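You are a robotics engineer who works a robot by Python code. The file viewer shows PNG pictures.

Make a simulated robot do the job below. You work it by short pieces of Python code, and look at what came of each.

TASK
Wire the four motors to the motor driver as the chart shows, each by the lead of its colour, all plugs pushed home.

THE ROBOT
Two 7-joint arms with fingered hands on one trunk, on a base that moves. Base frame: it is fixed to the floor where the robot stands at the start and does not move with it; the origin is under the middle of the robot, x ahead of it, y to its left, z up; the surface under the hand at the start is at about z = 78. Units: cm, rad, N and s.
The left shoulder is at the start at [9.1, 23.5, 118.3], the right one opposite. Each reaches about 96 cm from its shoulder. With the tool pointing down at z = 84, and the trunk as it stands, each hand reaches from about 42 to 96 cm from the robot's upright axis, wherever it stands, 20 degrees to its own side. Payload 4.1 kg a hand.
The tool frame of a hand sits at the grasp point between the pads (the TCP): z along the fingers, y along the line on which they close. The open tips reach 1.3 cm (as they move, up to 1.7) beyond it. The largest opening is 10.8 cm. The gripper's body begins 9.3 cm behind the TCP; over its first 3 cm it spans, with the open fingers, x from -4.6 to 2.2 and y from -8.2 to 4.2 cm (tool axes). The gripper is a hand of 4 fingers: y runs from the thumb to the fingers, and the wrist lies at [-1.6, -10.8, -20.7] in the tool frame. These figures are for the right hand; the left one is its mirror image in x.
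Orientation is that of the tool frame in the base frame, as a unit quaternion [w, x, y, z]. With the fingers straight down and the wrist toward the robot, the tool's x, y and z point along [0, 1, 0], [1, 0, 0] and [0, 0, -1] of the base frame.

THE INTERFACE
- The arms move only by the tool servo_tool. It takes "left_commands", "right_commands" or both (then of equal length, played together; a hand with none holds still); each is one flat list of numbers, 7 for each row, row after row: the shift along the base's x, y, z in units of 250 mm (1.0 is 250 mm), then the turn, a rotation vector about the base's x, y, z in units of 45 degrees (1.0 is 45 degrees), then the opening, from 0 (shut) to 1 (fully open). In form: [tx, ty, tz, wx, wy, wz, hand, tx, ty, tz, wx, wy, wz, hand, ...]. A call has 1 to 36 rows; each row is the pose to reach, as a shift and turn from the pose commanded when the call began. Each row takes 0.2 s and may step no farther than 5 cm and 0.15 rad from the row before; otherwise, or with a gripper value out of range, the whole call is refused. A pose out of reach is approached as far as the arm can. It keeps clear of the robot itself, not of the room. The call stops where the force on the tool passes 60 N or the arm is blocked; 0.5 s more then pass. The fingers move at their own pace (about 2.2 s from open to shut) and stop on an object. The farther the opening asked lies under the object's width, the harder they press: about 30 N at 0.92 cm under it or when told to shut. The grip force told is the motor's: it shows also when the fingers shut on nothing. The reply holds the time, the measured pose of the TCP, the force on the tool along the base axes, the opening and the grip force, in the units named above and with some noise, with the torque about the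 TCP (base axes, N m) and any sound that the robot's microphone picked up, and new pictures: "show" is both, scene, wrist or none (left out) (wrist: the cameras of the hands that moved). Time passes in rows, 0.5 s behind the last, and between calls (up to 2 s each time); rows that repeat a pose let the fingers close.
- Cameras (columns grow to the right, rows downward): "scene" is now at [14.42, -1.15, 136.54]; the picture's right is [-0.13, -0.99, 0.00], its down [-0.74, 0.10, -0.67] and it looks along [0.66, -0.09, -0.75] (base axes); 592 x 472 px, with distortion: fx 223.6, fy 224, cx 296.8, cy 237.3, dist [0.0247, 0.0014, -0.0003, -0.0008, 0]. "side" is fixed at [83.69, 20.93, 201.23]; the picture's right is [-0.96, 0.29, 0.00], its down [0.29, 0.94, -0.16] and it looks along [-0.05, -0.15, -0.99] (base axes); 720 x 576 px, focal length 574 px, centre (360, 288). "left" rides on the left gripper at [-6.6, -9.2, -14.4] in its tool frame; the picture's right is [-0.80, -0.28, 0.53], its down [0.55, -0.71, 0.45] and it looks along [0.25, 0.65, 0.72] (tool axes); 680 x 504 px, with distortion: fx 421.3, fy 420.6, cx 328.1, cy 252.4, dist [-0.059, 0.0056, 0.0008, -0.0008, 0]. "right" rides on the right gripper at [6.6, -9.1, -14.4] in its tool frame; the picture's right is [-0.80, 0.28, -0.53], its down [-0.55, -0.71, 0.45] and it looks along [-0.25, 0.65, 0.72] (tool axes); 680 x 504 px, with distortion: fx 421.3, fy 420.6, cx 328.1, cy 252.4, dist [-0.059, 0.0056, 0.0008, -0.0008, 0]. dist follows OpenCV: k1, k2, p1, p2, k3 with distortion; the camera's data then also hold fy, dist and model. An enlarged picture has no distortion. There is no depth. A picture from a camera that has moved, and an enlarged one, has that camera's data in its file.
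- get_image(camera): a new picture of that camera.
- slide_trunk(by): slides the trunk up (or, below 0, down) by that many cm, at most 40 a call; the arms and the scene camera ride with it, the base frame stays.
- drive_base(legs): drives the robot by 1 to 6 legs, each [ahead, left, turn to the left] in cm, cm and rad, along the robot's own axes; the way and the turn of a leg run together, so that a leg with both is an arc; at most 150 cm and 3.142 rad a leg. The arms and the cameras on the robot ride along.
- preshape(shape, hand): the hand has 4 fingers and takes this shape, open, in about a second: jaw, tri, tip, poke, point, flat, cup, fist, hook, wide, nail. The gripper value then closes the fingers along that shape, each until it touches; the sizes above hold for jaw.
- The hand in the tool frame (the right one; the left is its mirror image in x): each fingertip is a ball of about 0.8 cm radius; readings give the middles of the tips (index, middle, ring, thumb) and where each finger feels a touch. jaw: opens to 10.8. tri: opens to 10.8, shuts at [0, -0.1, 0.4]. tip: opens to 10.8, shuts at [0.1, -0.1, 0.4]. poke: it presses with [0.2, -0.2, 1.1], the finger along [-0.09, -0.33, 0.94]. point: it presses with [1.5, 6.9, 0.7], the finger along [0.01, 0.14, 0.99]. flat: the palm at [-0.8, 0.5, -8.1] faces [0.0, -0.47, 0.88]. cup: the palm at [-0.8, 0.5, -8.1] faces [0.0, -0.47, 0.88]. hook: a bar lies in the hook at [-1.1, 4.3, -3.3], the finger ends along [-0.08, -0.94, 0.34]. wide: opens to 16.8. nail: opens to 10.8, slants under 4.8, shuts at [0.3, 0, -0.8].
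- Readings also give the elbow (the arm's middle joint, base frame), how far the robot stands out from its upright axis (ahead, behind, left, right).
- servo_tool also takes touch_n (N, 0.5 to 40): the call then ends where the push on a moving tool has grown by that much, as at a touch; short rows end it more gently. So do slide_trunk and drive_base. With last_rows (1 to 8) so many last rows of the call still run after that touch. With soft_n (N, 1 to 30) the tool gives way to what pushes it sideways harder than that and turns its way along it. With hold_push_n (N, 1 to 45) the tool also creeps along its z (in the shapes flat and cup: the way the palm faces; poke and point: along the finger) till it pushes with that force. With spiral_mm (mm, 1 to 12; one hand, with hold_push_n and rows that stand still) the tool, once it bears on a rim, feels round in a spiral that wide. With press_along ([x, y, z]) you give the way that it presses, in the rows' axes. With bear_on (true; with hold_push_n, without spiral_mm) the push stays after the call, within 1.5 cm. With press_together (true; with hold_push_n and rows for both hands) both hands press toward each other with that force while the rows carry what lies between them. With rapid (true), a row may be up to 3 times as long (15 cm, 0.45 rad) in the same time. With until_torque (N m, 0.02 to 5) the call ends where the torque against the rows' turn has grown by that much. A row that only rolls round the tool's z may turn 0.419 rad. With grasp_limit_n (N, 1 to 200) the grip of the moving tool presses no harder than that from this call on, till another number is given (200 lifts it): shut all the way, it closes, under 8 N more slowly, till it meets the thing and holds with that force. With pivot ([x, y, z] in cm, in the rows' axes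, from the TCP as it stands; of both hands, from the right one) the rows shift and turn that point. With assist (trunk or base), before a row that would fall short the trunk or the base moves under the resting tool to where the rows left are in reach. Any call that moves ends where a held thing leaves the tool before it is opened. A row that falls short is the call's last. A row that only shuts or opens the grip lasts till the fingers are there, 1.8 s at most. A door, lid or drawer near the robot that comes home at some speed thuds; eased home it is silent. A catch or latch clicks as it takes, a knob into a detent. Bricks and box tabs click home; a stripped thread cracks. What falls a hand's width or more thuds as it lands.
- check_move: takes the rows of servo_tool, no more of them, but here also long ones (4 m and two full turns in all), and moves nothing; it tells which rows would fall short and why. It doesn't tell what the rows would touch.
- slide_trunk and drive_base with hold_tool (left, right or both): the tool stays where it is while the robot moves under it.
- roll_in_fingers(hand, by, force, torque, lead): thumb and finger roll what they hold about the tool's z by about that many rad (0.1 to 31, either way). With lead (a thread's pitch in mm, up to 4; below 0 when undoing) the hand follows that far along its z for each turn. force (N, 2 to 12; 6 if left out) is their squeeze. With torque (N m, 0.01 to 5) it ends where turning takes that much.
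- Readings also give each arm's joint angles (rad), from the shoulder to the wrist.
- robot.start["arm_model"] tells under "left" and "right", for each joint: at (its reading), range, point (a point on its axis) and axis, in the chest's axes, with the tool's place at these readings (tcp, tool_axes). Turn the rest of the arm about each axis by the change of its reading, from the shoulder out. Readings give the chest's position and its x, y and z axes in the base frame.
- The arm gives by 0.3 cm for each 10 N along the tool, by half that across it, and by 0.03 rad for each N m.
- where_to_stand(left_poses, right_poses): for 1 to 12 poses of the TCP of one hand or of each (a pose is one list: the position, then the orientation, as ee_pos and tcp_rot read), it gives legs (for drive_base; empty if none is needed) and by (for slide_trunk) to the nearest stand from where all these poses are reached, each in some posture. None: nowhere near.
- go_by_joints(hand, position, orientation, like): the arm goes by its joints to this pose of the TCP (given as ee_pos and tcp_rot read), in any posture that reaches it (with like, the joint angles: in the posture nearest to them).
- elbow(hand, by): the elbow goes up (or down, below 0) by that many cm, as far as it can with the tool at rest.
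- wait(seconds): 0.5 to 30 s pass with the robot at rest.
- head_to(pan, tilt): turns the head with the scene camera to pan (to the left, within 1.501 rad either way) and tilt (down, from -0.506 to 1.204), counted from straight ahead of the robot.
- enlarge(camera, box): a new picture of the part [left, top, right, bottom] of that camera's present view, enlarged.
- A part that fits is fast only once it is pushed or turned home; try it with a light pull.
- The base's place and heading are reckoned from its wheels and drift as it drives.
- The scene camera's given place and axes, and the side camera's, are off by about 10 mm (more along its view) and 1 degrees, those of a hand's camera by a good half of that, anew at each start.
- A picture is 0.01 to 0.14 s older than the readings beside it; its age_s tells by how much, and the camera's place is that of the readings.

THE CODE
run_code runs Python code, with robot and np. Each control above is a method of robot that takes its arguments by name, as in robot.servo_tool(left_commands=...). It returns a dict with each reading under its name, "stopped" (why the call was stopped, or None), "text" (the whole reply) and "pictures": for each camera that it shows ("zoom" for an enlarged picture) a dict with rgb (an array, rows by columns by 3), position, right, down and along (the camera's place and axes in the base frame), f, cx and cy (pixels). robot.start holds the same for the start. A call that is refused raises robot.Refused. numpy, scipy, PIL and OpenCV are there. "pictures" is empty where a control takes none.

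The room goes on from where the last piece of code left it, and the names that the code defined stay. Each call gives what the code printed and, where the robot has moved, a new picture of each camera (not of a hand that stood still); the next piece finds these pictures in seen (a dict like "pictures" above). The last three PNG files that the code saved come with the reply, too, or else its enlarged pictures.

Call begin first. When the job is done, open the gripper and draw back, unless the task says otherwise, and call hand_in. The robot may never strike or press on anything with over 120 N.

Request:
begin()

```text
The code runs in /workdir/runs/start0.
t: 0.0
left_ee_pos: [64.46, 20.41, 112.18]
left_tcp_rot: [-0.001, 0.707, 0.707, 0.0]
left_ft_force: [0.3, -0.1, -0.1]
left_ft_torque: [0.0, -0.03, 0.0]
left_gripper_width: 10.76
left_grip_force: 0.1
left_shape: jaw
left_fingertips: [[-0.95, 6.09, 0.38], [0.97, 6.12, 0.37], [2.78, 6.22, 0.0], [0.75, -6.06, 0.3]]
left_joint angles: [1.269, 1.072, -0.808, 2.107, 1.124, -1.653, 1.197]
left_elbow: [37.37, 48.95, 119.31]
right_ee_pos: [59.87, -18.75, 112.19]
right_tcp_rot: [0.0, 0.707, 0.707, -0.001]
right_ft_force: [1.5, 0.1, -0.9]
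right_ft_torque: [-0.05, 0.0, -0.02]
right_gripper_width: 10.78
right_grip_force: 0.0
right_shape: jaw
right_fingertips: [[0.82, 6.07, 0.47], [-0.91, 6.2, 0.4], [-2.8, 6.26, 0.0], [-0.62, -6.11, 0.21]]
right_joint angles: [1.29, 1.061, -0.642, 1.887, -1.969, 1.719, -2.199]
right_elbow: [37.91, -48.9, 120.39]
trunk travel left (down, up): [-67.5, 26.5]
robot x, y, heading: [-0.29, 0.4, 0.0]
stands out: [72.8, 28.9, 56.9, 57.2]
chest position: [0.62, -0.07, 116.76]
chest axes: [[1.0, 0.0, -0.0044], [0.0, 1.0, 0.0], [0.0044, 0.0, 1.0]]
head pan, tilt: [-0.129, 0.838]
at 0 s; pictures: scene, right, left, side
```

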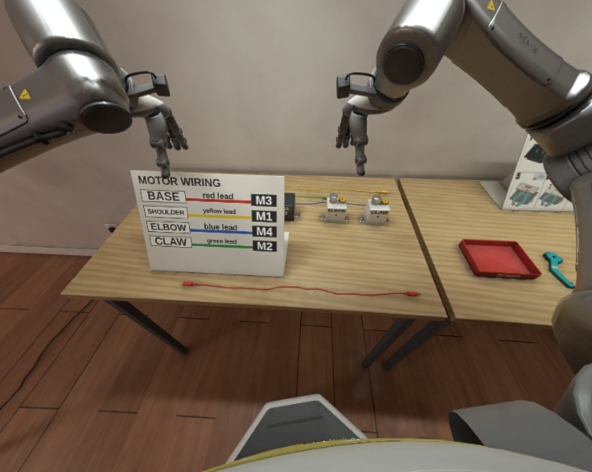

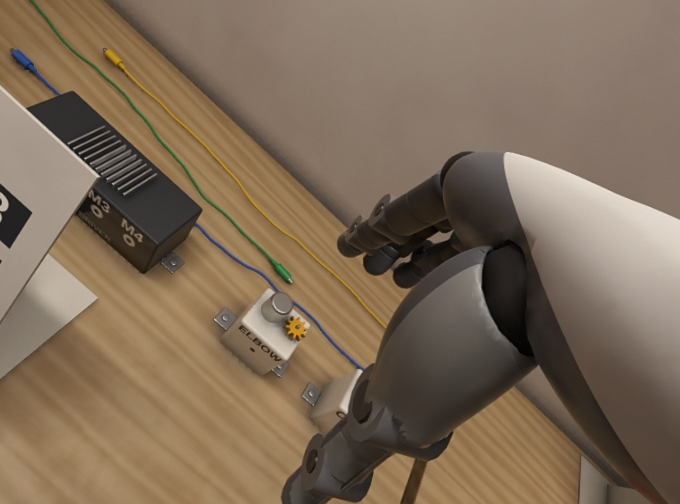

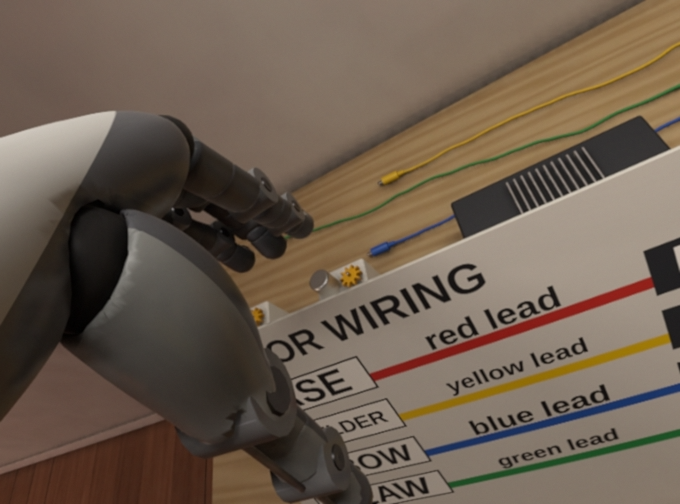

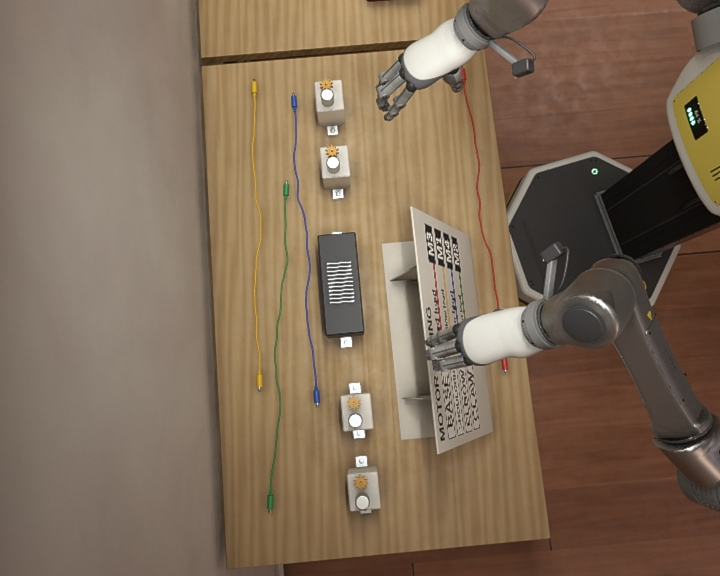

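```python
import numpy as np, cv2, json
from PIL import Image
print(robot.start.keys())
print(robot.start['arm_model'])
for k,v in robot.start['pictures'].items():
    print(k,{a:b for a,b in v.items() if a!='rgb'})
r=robot.enlarge(camera='scene',box=[120,150,420,320])
r=robot.enlarge(camera='side',box=[230,60,430,260])
r=robot.enlarge(camera='side',box=[230,220,530,540])
```

```text
dict_keys(['stopped', 'text', 't', 'left_ee_pos', 'left_tcp_rot', 'left_ft_force', 'left_ft_torque', 'left_gripper_width', 'left_grip_force', 'left_shape', 'left_fingertips', 'left_joint angles', 'left_elbow', 'right_ee_pos', 'right_tcp_rot', 'right_ft_force', 'right_ft_torque', 'right_gripper_width', 'right_grip_force', 'right_shape', 'right_fingertips', 'right_joint angles', 'right_elbow', 'trunk travel left (down, up)', 'robot x, y, heading', 'stands out', 'chest position', 'chest axes', 'head pan, tilt', 'pictures', 'arm_model'])
{'left': {'at': [1.2692, 1.07128, -0.80879, 2.10696, 1.12417, -1.65283, 1.19677], 'range': [[-1.15192, 2.96706], [-0.40143, 2.56563], [-2.56563, 2.56563], [0.03491, 2.51327], [-2.86234, 2.86234], [-2.00713, 2.00713], [-3.00197, 3.00197]], 'point': [[6.49, 16.57, 0.06], [8.56, 23.48, 1.53], [16.42, 31.85, 1.59], [36.93, 49.35, 2.8], [42.42, 40.48, 6.38], [52.61, 22.04, 16.5], [55.95, 22.04, 12.13]], 'axis': [[0.0013, -0.9553, -0.2955], [0.2931, -0.2822, 0.9135], [-0.6846, -0.7289, -0.0055], [0.2488, -0.2265, -0.9417], [-0.2394, 0.9277, -0.2864], [-0.739, -0.3654, -0.566], [-0.608, -0.0001, 0.7939]], 'slides': [False, False, False, False, False, False, False], 'tcp': [63.59, 20.42, -4.11], 'tool_axes': [[0.0, 1.0, 0.0001], [1.0, 0.0, 0.0078], [0.0078, 0.0001, -1.0]]}, 'right': {'at': [1.28945, 1.06186, -0.64263, 1.88618, -1.96873, 1.71863, -2.19859], 'range': [[-1.15192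, 2.96706], [-0.40143, 2.56563], [-2.56563, 2.56563], [0.03491, 2.51327], [-2.86234, 2.86234], [-2.00713, 2.00713], [-3.00197, 3.00197]], 'point': [[6.49, -16.56, 0.06], [8.57, -23.46, 1.57], [16.55, -31.72, 1.74], [37.13, -49.06, 3.72], [43.74, -42.17, 9.23], [47.89, -20.37, 16.58], [51.23, -20.37, 12.21]], 'axis': [[-0.0013, -0.9553, 0.2955], [-0.2736, -0.2839, -0.919], [0.695, -0.7188, 0.0151], [-0.3683, -0.3378, 0.8662], [0.3716, 0.8005, 0.4702], [-0.643, 0.5872, -0.4917], [0.6078, 0.0005, -0.7941]], 'slides': [False, False, False, False, False, False, False], 'tcp': [58.87, -18.74, -4.04], 'tool_axes': [[-0.0005, 1.0, 0.0002], [1.0, 0.0005, 0.0075], [0.0075, 0.0002, -1.0]]}}
scene {'position': array([ 14.42,  -1.15, 136.54]), 'right': array([-1.289e-01, -9.917e-01,  5.000e-04]), 'down': array([-0.7397,  0.0958, -0.666 ]), 'along': array([ 0.6604, -0.0862, -0.7459]), 'f': 223.6, 'cx': 296.8, 'cy': 237.3, 'fy': 224.0, 'dist': array([ 0.0247,  0.0014, -0.0003, -0.0008,  0.    ]), 'model': 'radial', 'age_s': 0.082}
right {'position': array([ 50.8 , -12.28, 126.73]), 'right': array([ 0.2827, -0.7984,  0.5316]), 'down': array([-0.7073, -0.5479, -0.4466]), 'along': array([ 0.6479, -0.2497, -0.7197]), 'f': 421.3, 'cx': 328.1, 'cy': 252.4, 'fy': 420.6, 'dist': array([-0.059 ,  0.0056,  0.0008, -0.0008,  0.    ]), 'model': 'radial', 'age_s': 0.084}
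left {'position': array([ 55.48,  13.86, 126.67]), 'right': array([-0.284 , -0.7979, -0.5317]), 'down': array([-0.7057,  0.5493, -0.4475]), 'along': array([ 0.6492,  0.2481, -0.7191]), 'f': 421.3, 'cx': 328.1, 'cy': 252.4, 'fy': 420.6, 'dist': array([-0.059 ,  0.0056,  0.0008, -0.0008,  0.    ]), 'model': 'radial', 'age_s': 0.083}
side {'position': array([ 83.69,  20.93, 201.23]), 'right': array([-0.9565,  0.2916,  0.    ]), 'down': array([ 0.2878,  0.944 , -0.1613]), 'along': array([-0.047 , -0.1543, -0.9869]), 'f': 574.4, 'cx': 360.0, 'cy': 288.0, 'age_s': 0.071}
at 0 s; pictures: 002_zoom.png, 003_zoom.png, 004_zoom.png
```

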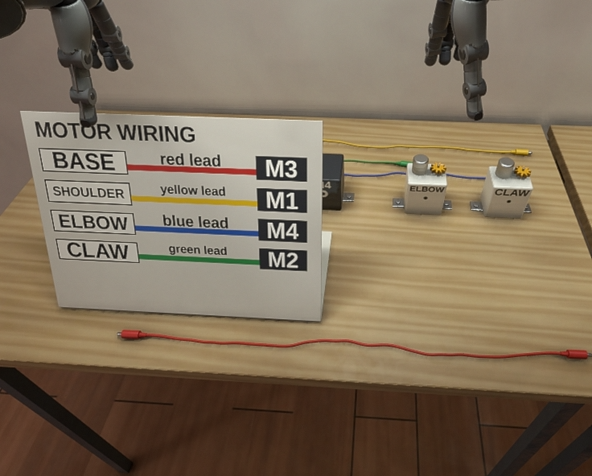

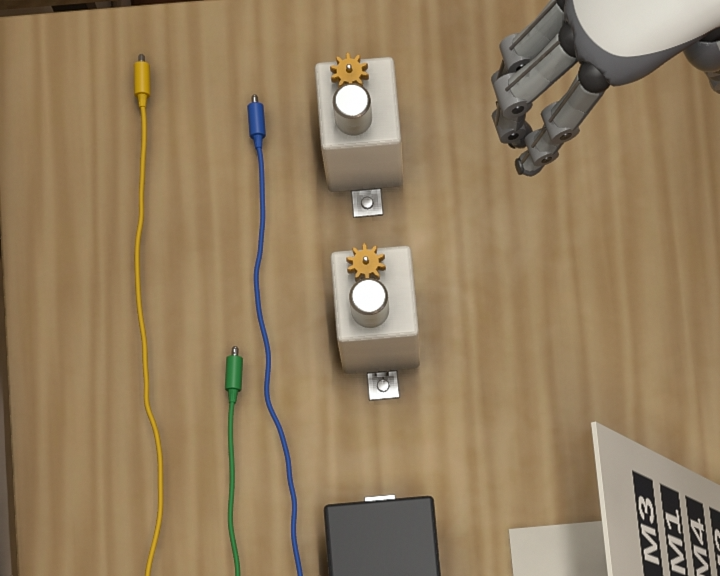

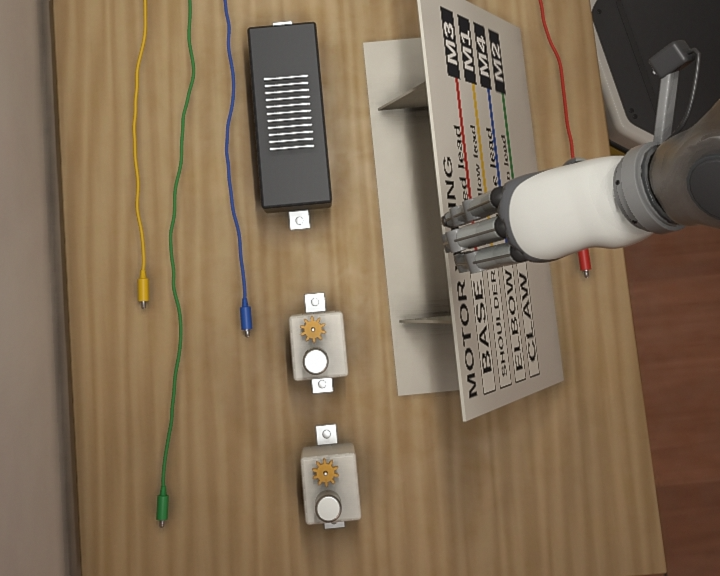

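```python
from scipy.spatial.transform import Rotation as Rot
np.set_printoptions(precision=2,suppress=True,linewidth=160)
def ray(c,u,v):
    f=c['f'];fy=c.get('fy',f)
    d=c.get('dist',None)
    if d is not None and np.any(d):
        K=np.array([[f,0,c['cx']],[0,fy,c['cy']],[0,0,1.]])
        x,y=cv2.undistortPoints(np.array([[[u,v]]],float),K,np.array(d,float))[0,0]
    else:
        x,y=(u-c['cx'])/f,(v-c['cy'])/fy
    r=x*np.array(c['right'])+y*np.array(c['down'])+np.array(c['along'])
    return np.array(c['position'],float),r/np.linalg.norm(r)
def onplane(c,u,v,val,ax=2):
    o,r=ray(c,u,v); return o+r*(val-o[ax])/r[ax]
def proj(c,P):
    P=np.atleast_2d(np.array(P,float))-c['position']
    X=np.stack([P@c['right'],P@c['down'],P@c['along']],1)
    f=c['f'];fy=c.get('fy',f);d=c.get('dist',None)
    K=np.array([[f,0,c['cx']],[0,fy,c['cy']],[0,0,1.]])
    uv,_=cv2.projectPoints(X,np.zeros(3),np.zeros(3),K,np.zeros(5) if d is None else np.array(d,float))
    return uv[:,0].squeeze()
def tri(obs):
    A=np.zeros((3,3));b=np.zeros(3);rs=[]
    for c,u,v in obs:
        o,r=ray(c,u,v);M=np.eye(3)-np.outer(r,r);A+=M;b+=M@o;rs.append((o,M))
    p=np.linalg.solve(A,b)
    return p,np.array([np.linalg.norm(M@(p-o)) for o,M in rs])
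S0=robot.start['pictures']
sd,sc,rc,lc=S0['side'],S0['scene'],S0['right'],S0['left']
print('yellow R',tri([(sd,254,87),(sc,385,192)]))
print('yellow L',tri([(sd,259.5,381),(rc,113,58),(lc,390,178)]))
print('blue L',tri([(sd,316.5,396),(rc,22,59),(lc,380,249)]))
print('green R',tri([(sd,286,189),(rc,283,273)]))
print('red L',tri([(sd,504,364),(sc,187,284)]))
print('elbow gear',tri([(sd,331.5,151),(rc,296,328),(sc,342,210.5)]))
print('chart TR',tri([(sd,411,207),(rc,99,178),(sc,284,175.5)]))
print('chart TL',tri([(sd,438,453),(sc,131,170)]))
print('chart BL',tri([(sd,494,433),(sc,150,270)]))
for n,(u,v) in dict(base_backR=(382,243),base_backL=(401,439),drvFR=(355,232),drvFL=(364,334),tableFL=(550,540),tableBL=(227,568),tableBR=(202,66)).items():
    print(n,onplane(sd,u,v,78),onplane(sd,u,v,84))
```

```text
yellow R (array([ 87.62, -49.65,  77.79]), array([0.75, 0.75]))
yellow L (array([104.15,  15.17,  77.72]), array([0.65, 0.88, 1.27]))
blue L (array([93.39, 21.81, 77.78]), array([0.75, 0.75, 1.26]))
green R (array([ 87.06, -24.49,  77.28]), array([0.38, 0.38]))
red L (array([52.91, 26.6 , 77.03]), array([0.32, 0.32]))
elbow gear (array([ 75.71, -27.3 ,  81.92]), array([1.35, 1.45, 1.84]))
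chart TR (array([ 66.18,  -5.02, 103.37]), array([0.58, 0.09, 0.59]))
chart TL (array([ 74.56,  36.12, 102.57]), array([0.28, 0.28]))
chart BL (array([59.73, 39.39, 76.65]), array([0.03, 0.03]))
base_backR [70.26 -6.53 78.  ] [70.91 -5.19 84.  ]
base_backL [78.95 34.66 78.  ] [79.18 33.99 84.  ]
drvFR [ 75.22 -10.65  78.  ] [75.63 -9.11 84.  ]
drvFL [79.92 11.48 78.  ] [80.1  11.94 84.  ]
tableFL [56.06 62.44 78.  ] [57.41 60.42 84.  ]
tableBL [120.09  48.5   78.  ] [118.32  47.15  84.  ]
tableBR [ 97.67 -58.96  78.  ] [ 96.99 -55.07  84.  ]
at 0 s; pictures: none, as the robot has not moved
```

```python
r=robot.preshape(shape='tip',hand='right'); print(r['text'])
r=robot.preshape(shape='nail',hand='left'); print(r['left_fingertips'])
r=robot.servo_tool(left_commands=[0,0,0,0,0,0,0.1]*3,right_commands=[0,0,0,0,0,0,0.1]*3); print(r['text'])
r=robot.enlarge(camera='scene',box=[110,60,410,200])
```

```text
t: 0.9
left_ee_pos: [64.48, 20.42, 112.19]
left_tcp_rot: [-0.001, 0.707, 0.707, 0.0]
left_ft_force: [0.7, -0.3, 0.0]
left_ft_torque: [-0.03, -0.01, 0.01]
left_gripper_width: 10.76
left_grip_force: 0.0
left_shape: jaw
left_fingertips: [[-0.95, 6.09, 0.38], [0.97, 6.12, 0.37], [2.78, 6.22, 0.0], [0.75, -6.06, 0.3]]
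left_joint angles: [1.269, 1.072, -0.808, 2.105, 1.126, -1.653, 1.196]
left_elbow: [37.51, 49.32, 119.62]
right_ee_pos: [59.9, -18.74, 112.21]
right_tcp_rot: [0.0, 0.707, 0.707, -0.001]
right_ft_force: [-0.5, -0.6, 0.5]
right_ft_torque: [-0.01, 0.03, -0.02]
right_gripper_width: 10.01
right_grip_force: 0.0
right_shape: tip
right_fingertips: [[0.03, 6.12, 0.26], [-1.03, -0.42, -4.63], [-2.82, -0.83, -5.7], [-0.62, -6.11, 0.21]]
right_joint angles: [1.29, 1.061, -0.642, 1.885, -1.969, 1.719, -2.199]
right_elbow: [37.58, -49.31, 120.28]
trunk travel left (down, up): [-67.5, 26.5]
robot x, y, heading: [-0.29, 0.4, 0.0]
stands out: [72.8, 28.9, 56.9, 57.2]
chest position: [0.62, -0.07, 116.76]
chest axes: [[1.0, 0.0, -0.0043], [0.0, 1.0, 0.0], [0.0043, 0.0, 1.0]]
head pan, tilt: [-0.129, 0.838]
[[-0.1, 6.11, 0.32], [0.97, -0.42, -4.89], [2.77, -0.75, -5.35], [0.75, -6.06, 0.3]]
t: 5.5
left_ee_pos: [64.49, 20.45, 112.19]
left_tcp_rot: [-0.001, 0.707, 0.707, 0.0]
left_ft_force: [0.3, -0.2, -0.3]
left_mean force: [0.0, -0.04, 0.04]
left_ft_torque: [-0.02, -0.03, 0.05]
left_gripper_width: 1.14
left_grip_force: 0.0
left_shape: nail
left_fingertips: [[-0.36, 1.22, -0.82], [1.02, -0.42, -5.07], [2.68, -0.8, -6.01], [-0.12, -1.37, -0.92]]
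left_joint angles: [1.271, 1.073, -0.806, 2.11, 1.127, -1.655, 1.197]
left_elbow: [37.5, 49.57, 119.35]
right_ee_pos: [59.69, -18.69, 112.32]
right_tcp_rot: [0.0, 0.707, 0.707, -0.001]
right_ft_force: [0.8, 0.6, 0.3]
right_mean force: [-0.02, -0.07, -0.23]
right_ft_torque: [-0.04, 0.0, 0.03]
right_gripper_width: 1.12
right_grip_force: 0.0
right_shape: tip
right_fingertips: [[0.12, 1.27, 0.46], [-0.86, -0.39, -5.12], [-2.72, -0.71, -6.0], [0.05, -1.39, 0.3]]
right_joint angles: [1.292, 1.061, -0.642, 1.887, -1.967, 1.721, -2.197]
right_elbow: [37.58, -49.31, 120.28]
left joints allow a turn about the tool's z of: [3.665, -2.618]
right joints allow a turn about the tool's z of: [5.585, -0.698]
trunk travel left (down, up): [-67.5, 26.5]
robot x, y, heading: [-0.29, 0.4, 0.0]
stands out: [70.0, 28.9, 57.0, 57.2]
chest position: [0.61, -0.07, 116.76]
chest axes: [[1.0, 0.0, -0.0042], [0.0, 1.0, 0.0], [0.0042, 0.0, 1.0]]
head pan, tilt: [-0.129, 0.838]
at 6 s; pictures: scene, right, left, side, 008_zoom.png
```

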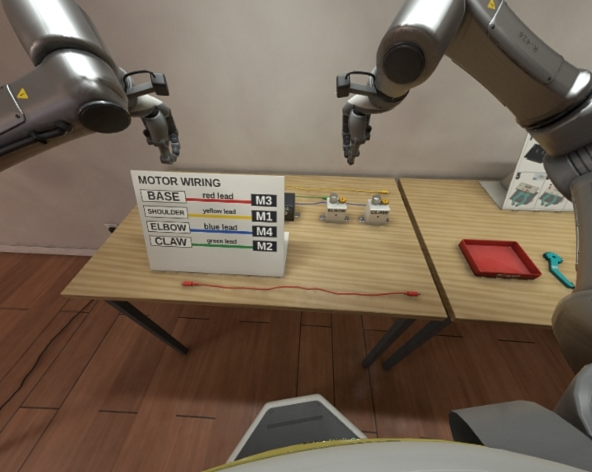

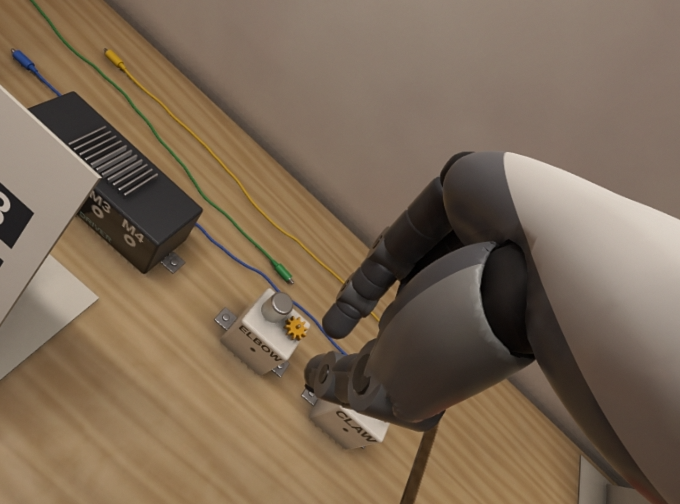

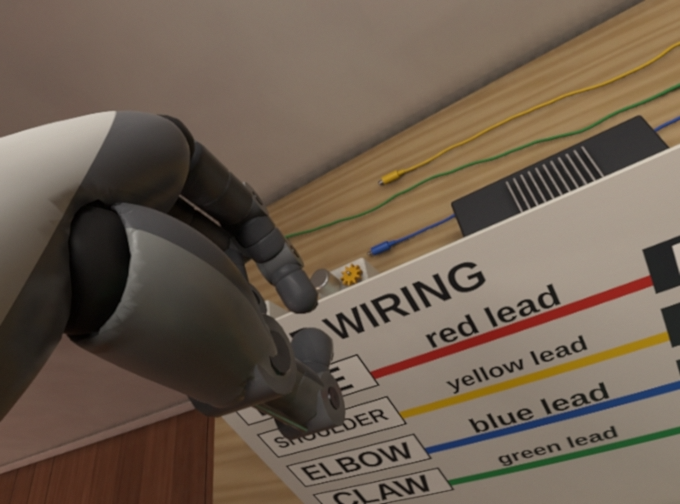

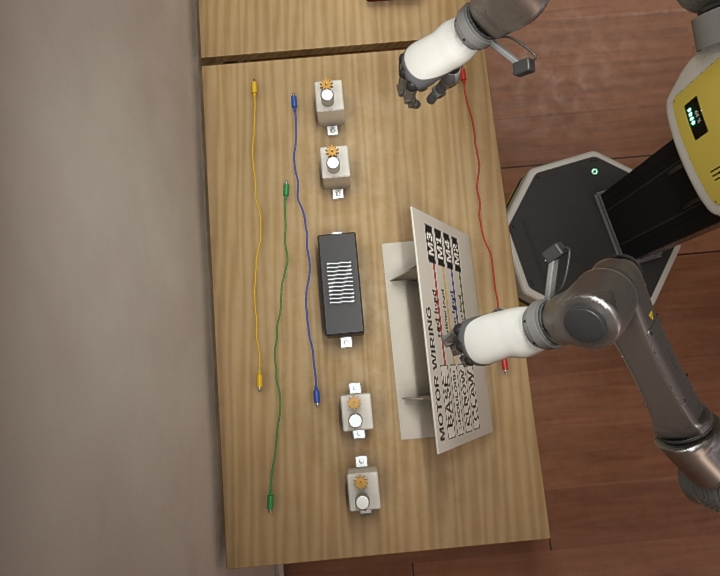

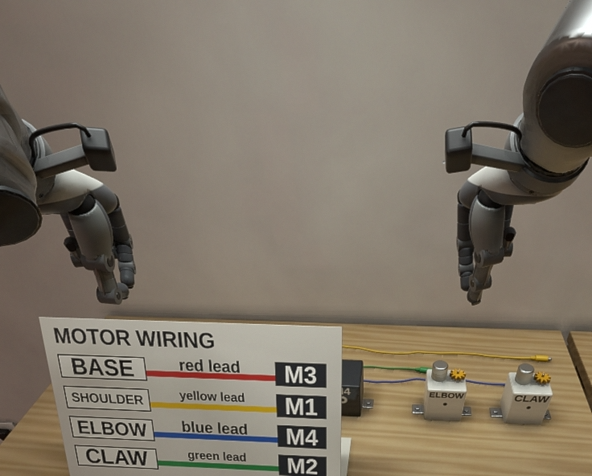

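```python
ST={'r':r}
def upd(r):
    ST['r']=r
    return r
def q2R(q): return Rot.from_quat([q[1],q[2],q[3],q[0]]).as_matrix()
def R2q(R):
    q=Rot.from_matrix(R).as_quat(); return [float(q[3]),float(q[0]),float(q[1]),float(q[2])]
def pose(h,r=None):
    r=r or ST['r']; return np.array(r[h+'_ee_pos'],float),q2R(r[h+'_tcp_rot'])
def save(img,name):
    Image.fromarray(np.asarray(img).astype(np.uint8)).save(name)
r=upd(robot.head_to(pan=-0.8,tilt=0.7)); save(r['pictures']['scene']['rgb'],'a.png'); HR=r['pictures']['scene']
r=upd(robot.head_to(pan=0.8,tilt=0.7)); save(r['pictures']['scene']['rgb'],'b.png'); HL=r['pictures']['scene']
r=upd(robot.head_to(pan=-0.15,tilt=0.84))
print(r.keys())
z=robot.enlarge(camera='right',box=[40,120,380,400]); print(z.keys()); print({a:b for a,b in z['pictures']['zoom'].items() if a!='rgb'}); save(z['pictures']['zoom']['rgb'],'c.png')
```

```text
dict_keys(['stopped', 'text', 't', 'left_ee_pos', 'left_tcp_rot', 'left_ft_force', 'left_ft_torque', 'left_gripper_width', 'left_grip_force', 'left_shape', 'left_fingertips', 'left_joint angles', 'left_elbow', 'right_ee_pos', 'right_tcp_rot', 'right_ft_force', 'right_ft_torque', 'right_gripper_width', 'right_grip_force', 'right_shape', 'right_fingertips', 'right_joint angles', 'right_elbow', 'trunk travel left (down, up)', 'robot x, y, heading', 'stands out', 'chest position', 'chest axes', 'head pan, tilt', 'pictures'])
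dict_keys(['stopped', 'text', '1.75 times; it has an f, cx and cy of its own', 'pictures'])
{'position': array([ 50.49, -12.35, 126.78]), 'right': array([ 0.29, -0.8 ,  0.53]), 'down': array([-0.71, -0.55, -0.45]), 'along': array([ 0.65, -0.25, -0.72]), 'f': 736.2, 'cx': 554.4, 'cy': 239.9, 'age_s': 0.086}
at 11 s; pictures: scene, side, a.png, b.png, c.png
```

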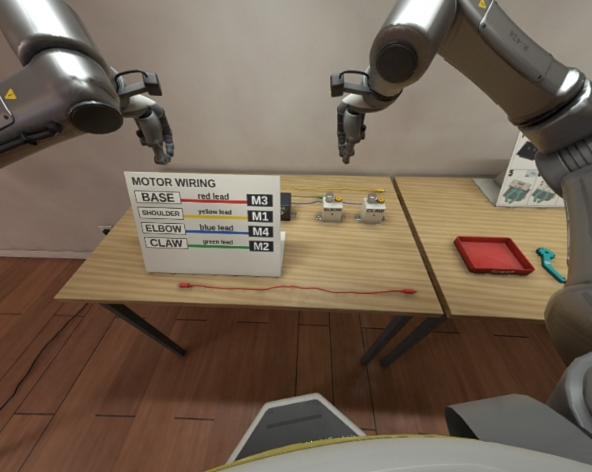

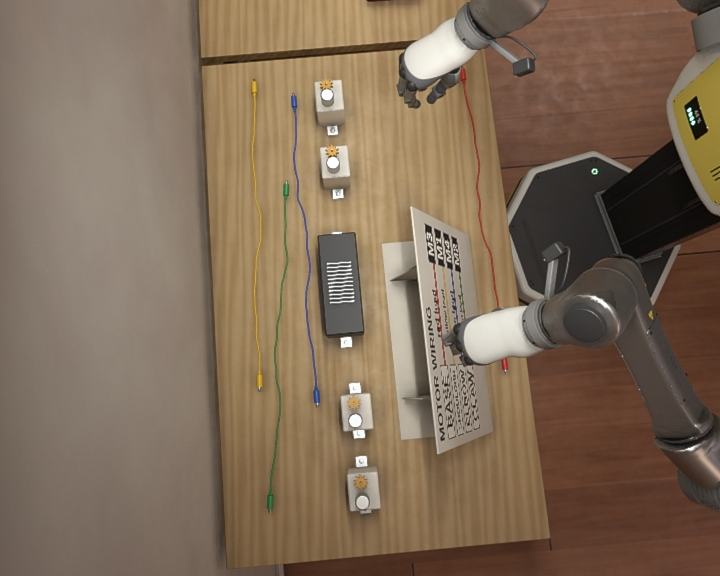

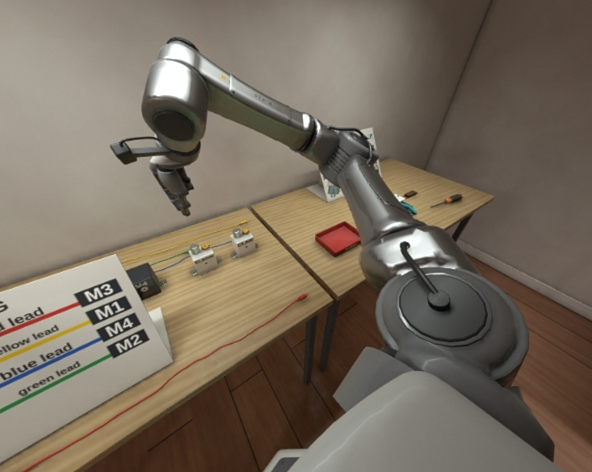

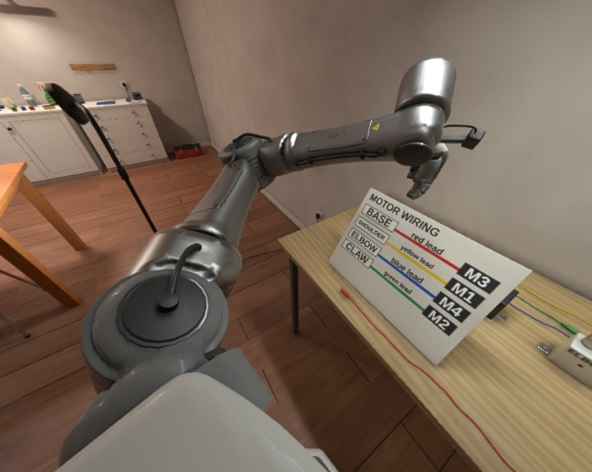

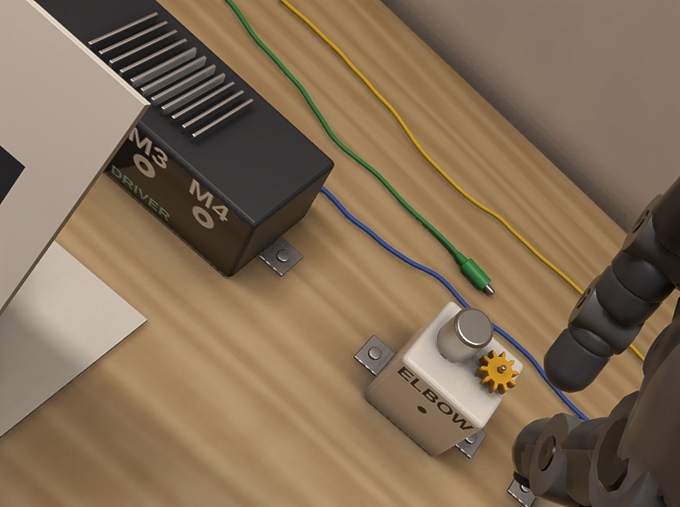

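```python
AM=robot.start['arm_model']
def chest(r=None):
    r=r or ST['r']; return np.array(r['chest position'],float),np.array(r['chest axes'],float).T
def fk(h,q,pts=False):
    m=AM[h];T=np.eye(4);P=[];A=[]
    for i in range(7):
        a=np.array(m['axis'][i]);a=a/np.linalg.norm(a);p=np.array(m['point'][i])
        P.append(T[:3,:3]@p+T[:3,3]);A.append(T[:3,:3]@a)
        R=Rot.from_rotvec(a*(q[i]-m['at'][i])).as_matrix()
        M=np.eye(4);M[:3,:3]=R;M[:3,3]=p-R@p;T=T@M
    p=T[:3,:3]@np.array(m['tcp'])+T[:3,3];R=T[:3,:3]@np.array(m['tool_axes']).T
    return (p,R,np.array(P),np.array(A)) if pts else (p,R)
def ik(h,p,R,q0,it=80,wmid=0.0):
    q=np.array(q0,float);rg=np.array(AM[h]['range']);mid=rg.mean(1);hw=(rg[:,1]-rg[:,0])/2
    for k in range(it):
        pc,Rc,P,A=fk(h,q,True)
        e=np.r_[(p-pc)/30,Rot.from_matrix(R@Rc.T).as_rotvec()]
        J=np.vstack([np.cross(A,pc-P).T/30,A.T])
        Ji=J.T@np.linalg.inv(J@J.T+1e-3*np.eye(6))
        dq=Ji@e
        if wmid and k<it-10: dq+=(np.eye(7)-Ji@J)@(-wmid*((q-mid)/hw)**3)
        n=np.abs(dq).max()
        if n>0.3: dq*=0.3/n
        q=np.clip(q+dq,rg[:,0],rg[:,1])
        if not wmid and np.linalg.norm(e)<1e-4: break
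    return q,np.linalg.norm(e)
def margin(h,q):
    rg=np.array(AM[h]['range']);return np.minimum(q-rg[:,0],rg[:,1]-q)
for h in('left','right'):
    c,C=chest();p,R=fk(h,ST['r'][h+'_joint angles']);print(c+C@p,pose(h)[0])
GR={'left':0.1,'right':0.1}
def brief(r,hs=('left','right')):
    s='t %.1f stopped=%s'%(r['t'],r['stopped'])
    for h in hs:
        s+='\n %s pos %s F %s%s w %.2f gf %.1f q %s'%(h,np.array(r[h+'_ee_pos']),np.array(r[h+'_ft_force']),(' mean '+str(np.array(r[h+'_mean force']))) if h+'_mean force' in r else '',r[h+'_gripper_width'],r[h+'_grip_force'],np.array(r[h+'_joint angles']))
    known=('t:','left_ee','left_tcp','left_ft','left_grip','left_shape','left_fingert','left_joint','left_elbow','left_mean','right_ee','right_tcp','right_ft','right_grip','right_shape','right_fingert','right_joint','right_elbow','right_mean','trunk travel','robot x','stands out','chest ','head pan','left joints allow','right joints allow')
    for l in r['text'].split('\n'):
        if l.strip() and not l.startswith(known): s+='\n  > '+l
    print(s)
def mkrows(dp,rv,g,step=3.0,astep=0.10,hold=0,n=None):
    n=n or max(1,int(np.ceil(max(np.linalg.norm(dp)/step,np.linalg.norm(rv)/astep)-1e-9)))
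    rows=[list(dp*(i+1)/n/25)+list(rv*(i+1)/n/(np.pi/4))+[g] for i in range(n)]
    return rows+[rows[-1]]*hold
def servo(h,rows,**kw):
    return upd(robot.servo_tool(**{h+'_commands':[float(x) for row in rows for x in row]},**kw))
def go(h,P=None,R=None,g=None,step=3.0,astep=0.10,hold=0,quiet=False,**kw):
    if g is not None: GR[h]=g
    p0,R0=pose(h)
    P=p0 if P is None else np.array(P,float);R=R0 if R is None else R
    while True:
        p0,R0=pose(h)
        dp=P-p0;rv=Rot.from_matrix(R@R0.T).as_rotvec()
        n=max(1,int(np.ceil(max(np.linalg.norm(dp)/step,np.linalg.norm(rv)/astep))))
        last=n+hold<=36
        if not last: f=min(1,30/n);dp=dp*f;rv=rv*f
        r=servo(h,mkrows(dp,rv,GR[h],step,astep,hold if last else 0),**kw)
        if last or r['stopped']: break
        if np.linalg.norm(pose(h)[0]-(p0+dp))>2: break
    p1,R1=pose(h);e=np.linalg.norm(P-p1);ea=np.linalg.norm(Rot.from_matrix(R@R1.T).as_rotvec())
    if not quiet or r['stopped'] or e>0.6: brief(r,(h,));print('  err %.2f cm %.3f rad'%(e,ea))
    return r
def rel(h,dp,g=None,rv=(0,0,0),step=3.0,astep=0.10,hold=0,quiet=False,**kw):
    if g is not None: GR[h]=g
    r=servo(h,mkrows(np.array(dp,float),np.array(rv,float),GR[h],step,astep,hold),**kw)
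    if not quiet or r['stopped']: brief(r,(h,))
    return r
def chk(h,P,R):
    p0,R0=pose(h);dp=np.array(P)-p0;rv=Rot.from_matrix(R@R0.T).as_rotvec()
    rows=mkrows(dp,rv,GR[h],n=10)
    return robot.check_move(**{h+'_commands':[float(x) for row in rows for x in row]})['text']
def Rz(deg): return Rot.from_euler('z',deg,degrees=True).as_matrix()
R0=np.array([[0,1,0],[1,0,0],[0,0,-1.]]).T
def pic(cam):
    z=robot.get_image(camera=cam); return z['pictures'][cam]
def zoom(cam,box):
    return robot.enlarge(camera=cam,box=[int(round(b)) for b in box])['pictures']['zoom']
z=robot.get_image(camera='right');print(z.keys())
print(chk('right',[62,-28,92],Rz(-12)@R0))
```

```text
[ 64.08  20.36 112.55] [ 64.49  20.37 112.32]
[ 59.34 -18.79 112.59] [ 59.66 -18.74 112.27]
dict_keys(['stopped', 'text', 'taken', 'pictures'])
every row is in reach
right fingertips at the last pose, as now bent (base frame): [[63.4, -28.2, 91.6], [61.5, -28.8, 97.1], [60.8, -30.5, 98.0], [60.7, -27.7, 91.7]]
at 11 s; pictures: scene, side
```

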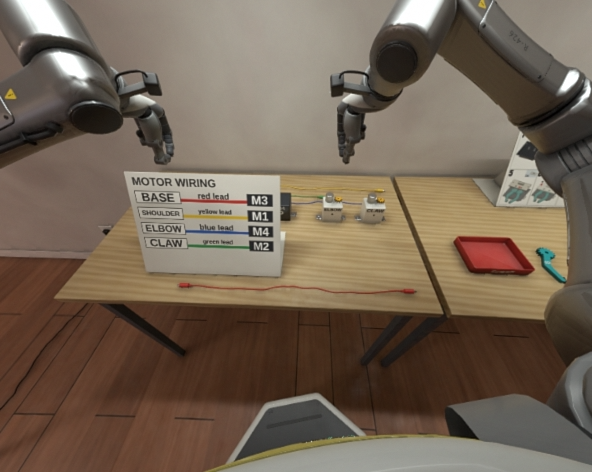

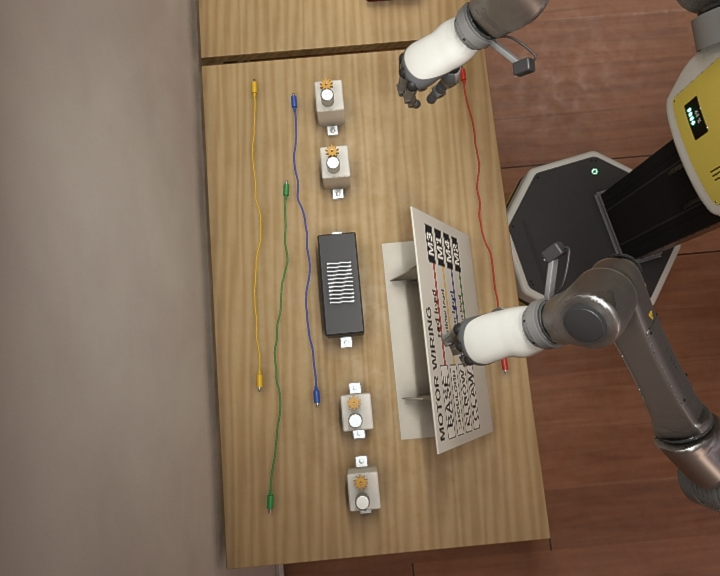

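```python
V=[]
r=go('right',[66,-36,92],Rz(-12)@R0,hold=2)
V.append(('right',pic('right'),pose('right')))
save(V[-1][1]['rgb'],'a.png')
r=go('right',[50,-42,88],Rz(-12)@R0,hold=2)
V.append(('right',pic('right'),pose('right')))
```

```text
t 13.9 stopped=None
 right pos [ 66.17 -35.94  92.07] F [0.4 0.3 0.2] mean [ 0.32  0.05 -0.25] w 1.12 gf 0.0 q [ 0.84  1.22 -0.69  1.71 -2.18  1.25 -2.3 ]
  err 0.19 cm 0.006 rad
t 15.8 stopped=None
 right pos [ 50.11 -42.04  87.76] F [0.  0.  0.2] mean [-0.27 -0.11  0.02] w 1.12 gf 0.1 q [ 0.44  1.64 -0.63  2.11 -2.18  0.96 -2.05]
  err 0.27 cm 0.006 rad
at 16 s; pictures: scene, right, side, a.png
```

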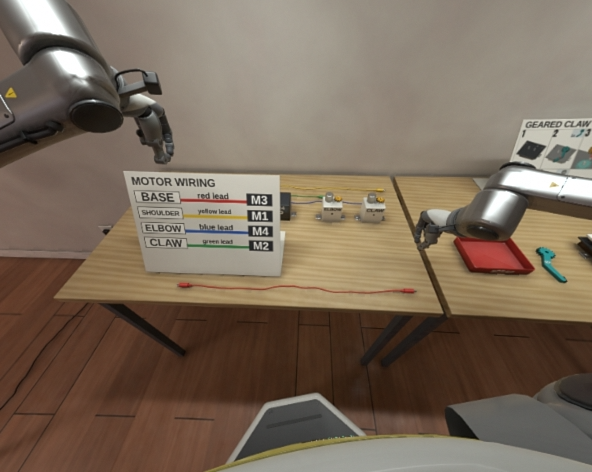

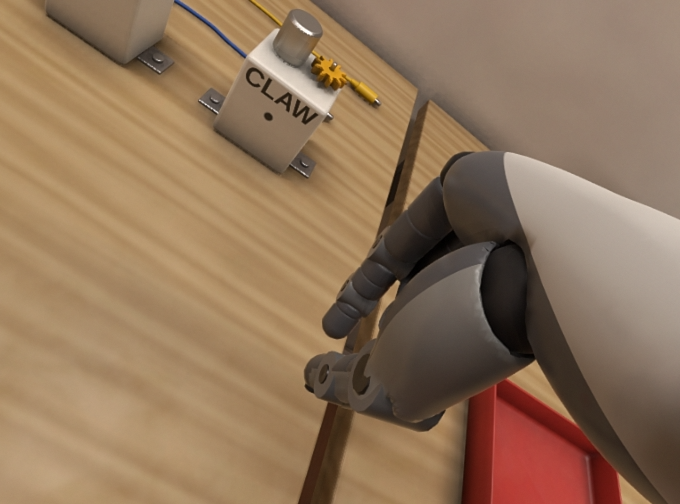

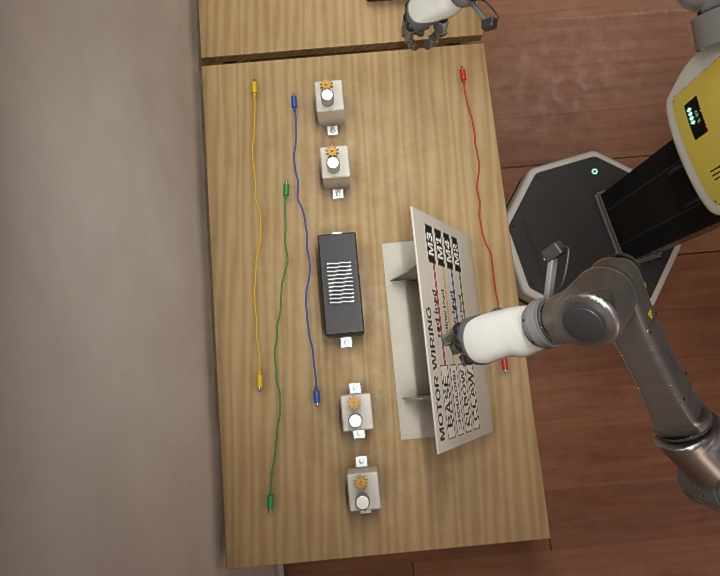

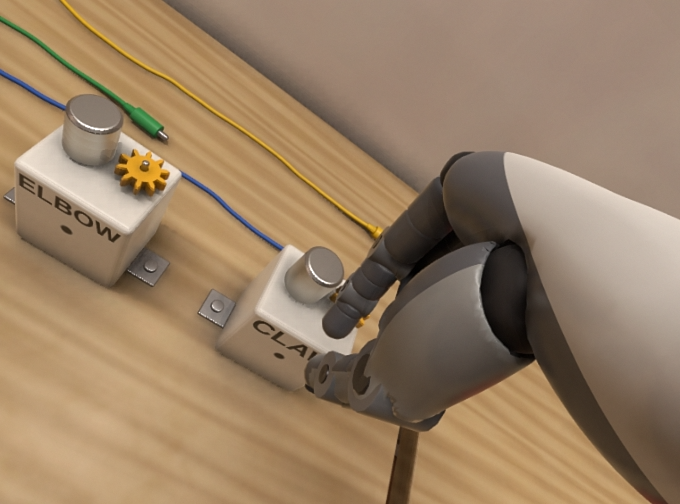

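```python
def dirv(deg): return np.array([np.cos(np.radians(deg)),np.sin(np.radians(deg)),0])
Z=np.array([0,0,1.])
def RA(h,yaw,tilt):
    # plug points along yaw; index side ahead; tool z leans ahead by tilt
    d=dirv(yaw);a=np.radians(tilt);z=-np.cos(a)*Z+np.sin(a)*d;x=np.cos(a)*d+np.sin(a)*Z
    if h=='left': x=-x
    return np.stack([x,np.cross(z,x),z],1)
rng=np.random.default_rng(0)
def sols(h,p,R,n=12):
    rg=np.array(AM[h]['range']);out=[]
    for i in range(n):
        q,e=ik(h,np.array(p,float),R,rng.uniform(rg[:,0],rg[:,1])*0.8,it=60,wmid=0.15)
        if e<5e-3 and not any(np.abs(q-o).max()<0.4 for o in out): out.append(q)
    return sorted(out,key=lambda q:-margin(h,q).min())
for tilt in(0,30):
  for yaw,x,z in((0,60,-36),(90,72,-38)):
    for y in(-50,-30,-10,10):
        s=sols('right',[x,y,z],RA('right',yaw,tilt),8)
        print(tilt,yaw,x,y,[ (np.round(q,1).tolist(),round(margin('right',q).min(),2),np.round(fk('right',q,True)[2][3]).tolist()) for q in s[:2]])
```

```text
0 0 60 -50 [([1.1, 1.2, -1.4, 1.4, -2.1, 1.5, -1.0], np.float64(0.49), [32.0, -54.0, -0.0]), ([1.1, -0.2, 1.4, 1.4, -1.5, -1.1, 0.8], np.float64(0.17), [40.0, -12.0, -18.0])]
0 0 60 -30 [([0.6, -0.3, 0.3, 1.5, -1.0, -1.8, 1.2], np.float64(0.14), [29.0, -12.0, -29.0]), ([0.6, -0.3, 0.5, 1.9, 2.0, 1.8, -2.3], np.float64(0.08), [28.0, -11.0, -30.0])]
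0 0 60 -10 []
0 0 60 10 [([1.6, -0.1, -1.8, 0.6, -1.6, 1.8, -0.6], np.float64(0.25), [42.0, -6.0, -3.0])]
0 90 72 -50 [([0.8, 1.2, -1.0, 1.4, 1.0, -0.7, 0.6], np.float64(1.11), [28.0, -55.0, -9.0]), ([0.5, 0.8, -0.3, 1.4, 0.8, -1.1, 0.2], np.float64(0.95), [27.0, -50.0, -20.0])]
0 90 72 -30 [([0.9, 1.0, -1.2, 1.6, 0.7, -0.9, 1.1], np.float64(0.86), [33.0, -50.0, -11.0]), ([1.4, 1.0, -1.8, 1.3, -2.0, 0.5, -2.1], np.float64(0.73), [39.0, -47.0, 3.0])]
0 90 72 -10 [([1.0, 0.6, -1.3, 1.6, 0.5, -1.2, 1.3], np.float64(0.82), [40.0, -38.0, -15.0]), ([1.5, 0.6, -1.8, 1.3, -2.1, 0.8, -1.8], np.float64(0.74), [45.0, -34.0, 1.0])]
0 90 72 10 [([1.5, 0.2, -1.7, 0.9, -2.0, 0.9, -1.8], np.float64(0.59), [46.0, -17.0, -2.0]), ([0.8, -0.2, -0.6, 1.1, -0.1, -1.3, 0.9], np.float64(0.25), [35.0, -12.0, -24.0])]
30 0 60 -50 [([0.4, -0.1, 0.5, 1.8, -0.7, -1.3, 1.2], np.float64(0.31), [25.0, -21.0, -34.0]), ([0.3, 0.1, 0.6, 2.0, 2.8, 1.5, -2.1], np.float64(0.1), [20.0, -29.0, -36.0])]
30 0 60 -30 [([1.5, 0.9, -1.9, 1.8, -2.3, 1.5, 0.1], np.float64(0.5), [42.0, -43.0, 4.0]), ([0.2, -0.1, 0.2, 2.1, 2.4, 1.6, -1.8], np.float64(0.27), [19.0, -19.0, -36.0])]
30 0 60 -10 [([1.7, 0.4, -2.0, 1.6, -1.9, 1.5, 0.2], np.float64(0.47), [47.0, -23.0, 4.0]), ([1.7, 0.4, -2.1, 1.9, 1.2, -1.5, -2.5], np.float64(0.44), [47.0, -24.0, 5.0])]
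30 0 60 10 [([1.7, -0.0, -2.0, 1.4, 1.4, -1.6, -2.7], np.float64(0.31), [44.0, -7.0, 0.0]), ([1.7, -0.1, -1.9, 1.0, -1.7, 1.6, 0.0], np.float64(0.3), [43.0, -5.0, 1.0])]
30 90 72 -50 [([1.0, 1.1, -1.8, 0.8, 0.1, 0.7, 2.2], np.float64(0.77), [32.0, -53.0, -6.0]), ([0.6, 0.6, 0.3, 1.0, 1.0, -1.3, -0.2], np.float64(0.68), [32.0, -44.0, -22.0])]
30 90 72 -30 [([0.5, 0.7, -0.3, 1.5, 1.0, -1.0, 0.5], np.float64(0.99), [27.0, -45.0, -25.0]), ([0.6, 0.9, -0.8, 1.5, 1.1, -0.7, 0.7], np.float64(0.97), [28.0, -51.0, -17.0])]
30 90 72 -10 [([1.0, 0.8, -1.2, 1.3, -2.0, 0.5, -2.2], np.float64(0.77), [38.0, -44.0, -12.0]), ([0.5, 0.3, -0.3, 1.6, 0.5, -1.2, 0.7], np.float64(0.66), [30.0, -31.0, -30.0])]
30 90 72 10 [([1.4, 0.4, -1.7, 1.1, -2.1, 0.5, -1.5], np.float64(0.73), [47.0, -26.0, -4.0]), ([0.9, 0.3, -1.1, 1.4, 0.5, -0.9, 1.5], np.float64(0.73), [40.0, -28.0, -20.0])]
at 16 s; pictures: none, as the robot has not moved
```

```python
r=go('right',[55,-25,112],Rz(-12)@R0,quiet=True)
r=upd(robot.head_to(pan=-0.75,tilt=0.8))
N=dirv(-12);T=dirv(78)
def ortho(c,z,nr=(30,115),tr=(-130,80),s=5,N=N,T=T,grid=10):
    nn=np.arange(nr[1],nr[0],-1/s);tt=np.arange(tr[1],tr[0],-1/s)
    P=nn[:,None,None]*N+tt[None,:,None]*T+z*Z
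    Pf=P.reshape(-1,3)-c['position'];X=Pf@c['right'];Y=Pf@c['down'];Zc=Pf@c['along']
    x=X/Zc;y=Y/Zc;d=c.get('dist',None)
    if d is not None:
        r2=x*x+y*y;k=1+d[0]*r2+d[1]*r2*r2;x,y=x*k+2*d[2]*x*y+d[3]*(r2+2*x*x),y*k+d[2]*(r2+2*y*y)+2*d[3]*x*y
    u=(c['f']*x+c['cx']);v=(c.get('fy',c['f'])*y+c['cy']);u[Zc<1]=-10
    im=cv2.remap(c['rgb'],u.reshape(P.shape[:2]).astype(np.float32),v.reshape(P.shape[:2]).astype(np.float32),cv2.INTER_LINEAR).copy()
    if grid:
        for a in np.arange(np.ceil(nr[0]/grid)*grid,nr[1],grid):
            yy=int((nr[1]-a)*s);cv2.line(im,(0,yy),(8,yy),(0,255,255),1);cv2.putText(im,'%g'%a,(10,yy+4),0,0.4,(0,255,255),1)
            for b in np.arange(np.ceil(tr[0]/grid)*grid,tr[1],grid): cv2.circle(im,(int((tr[1]-b)*s),yy),1,(0,255,255),-1)
        for b in np.arange(np.ceil(tr[0]/grid)*grid,tr[1],grid):
            xx=int((tr[1]-b)*s);cv2.putText(im,'%g'%b,(xx-10,12),0,0.4,(0,255,255),1)
    return im
save(np.vstack([ortho(r['pictures']['scene'],78),ortho(pic('side'),78)]),'a.png')
save(ortho(seen['scene'],78),'b.png')
```

```text
at 20 s; pictures: scene, right, side, a.png, b.png
```

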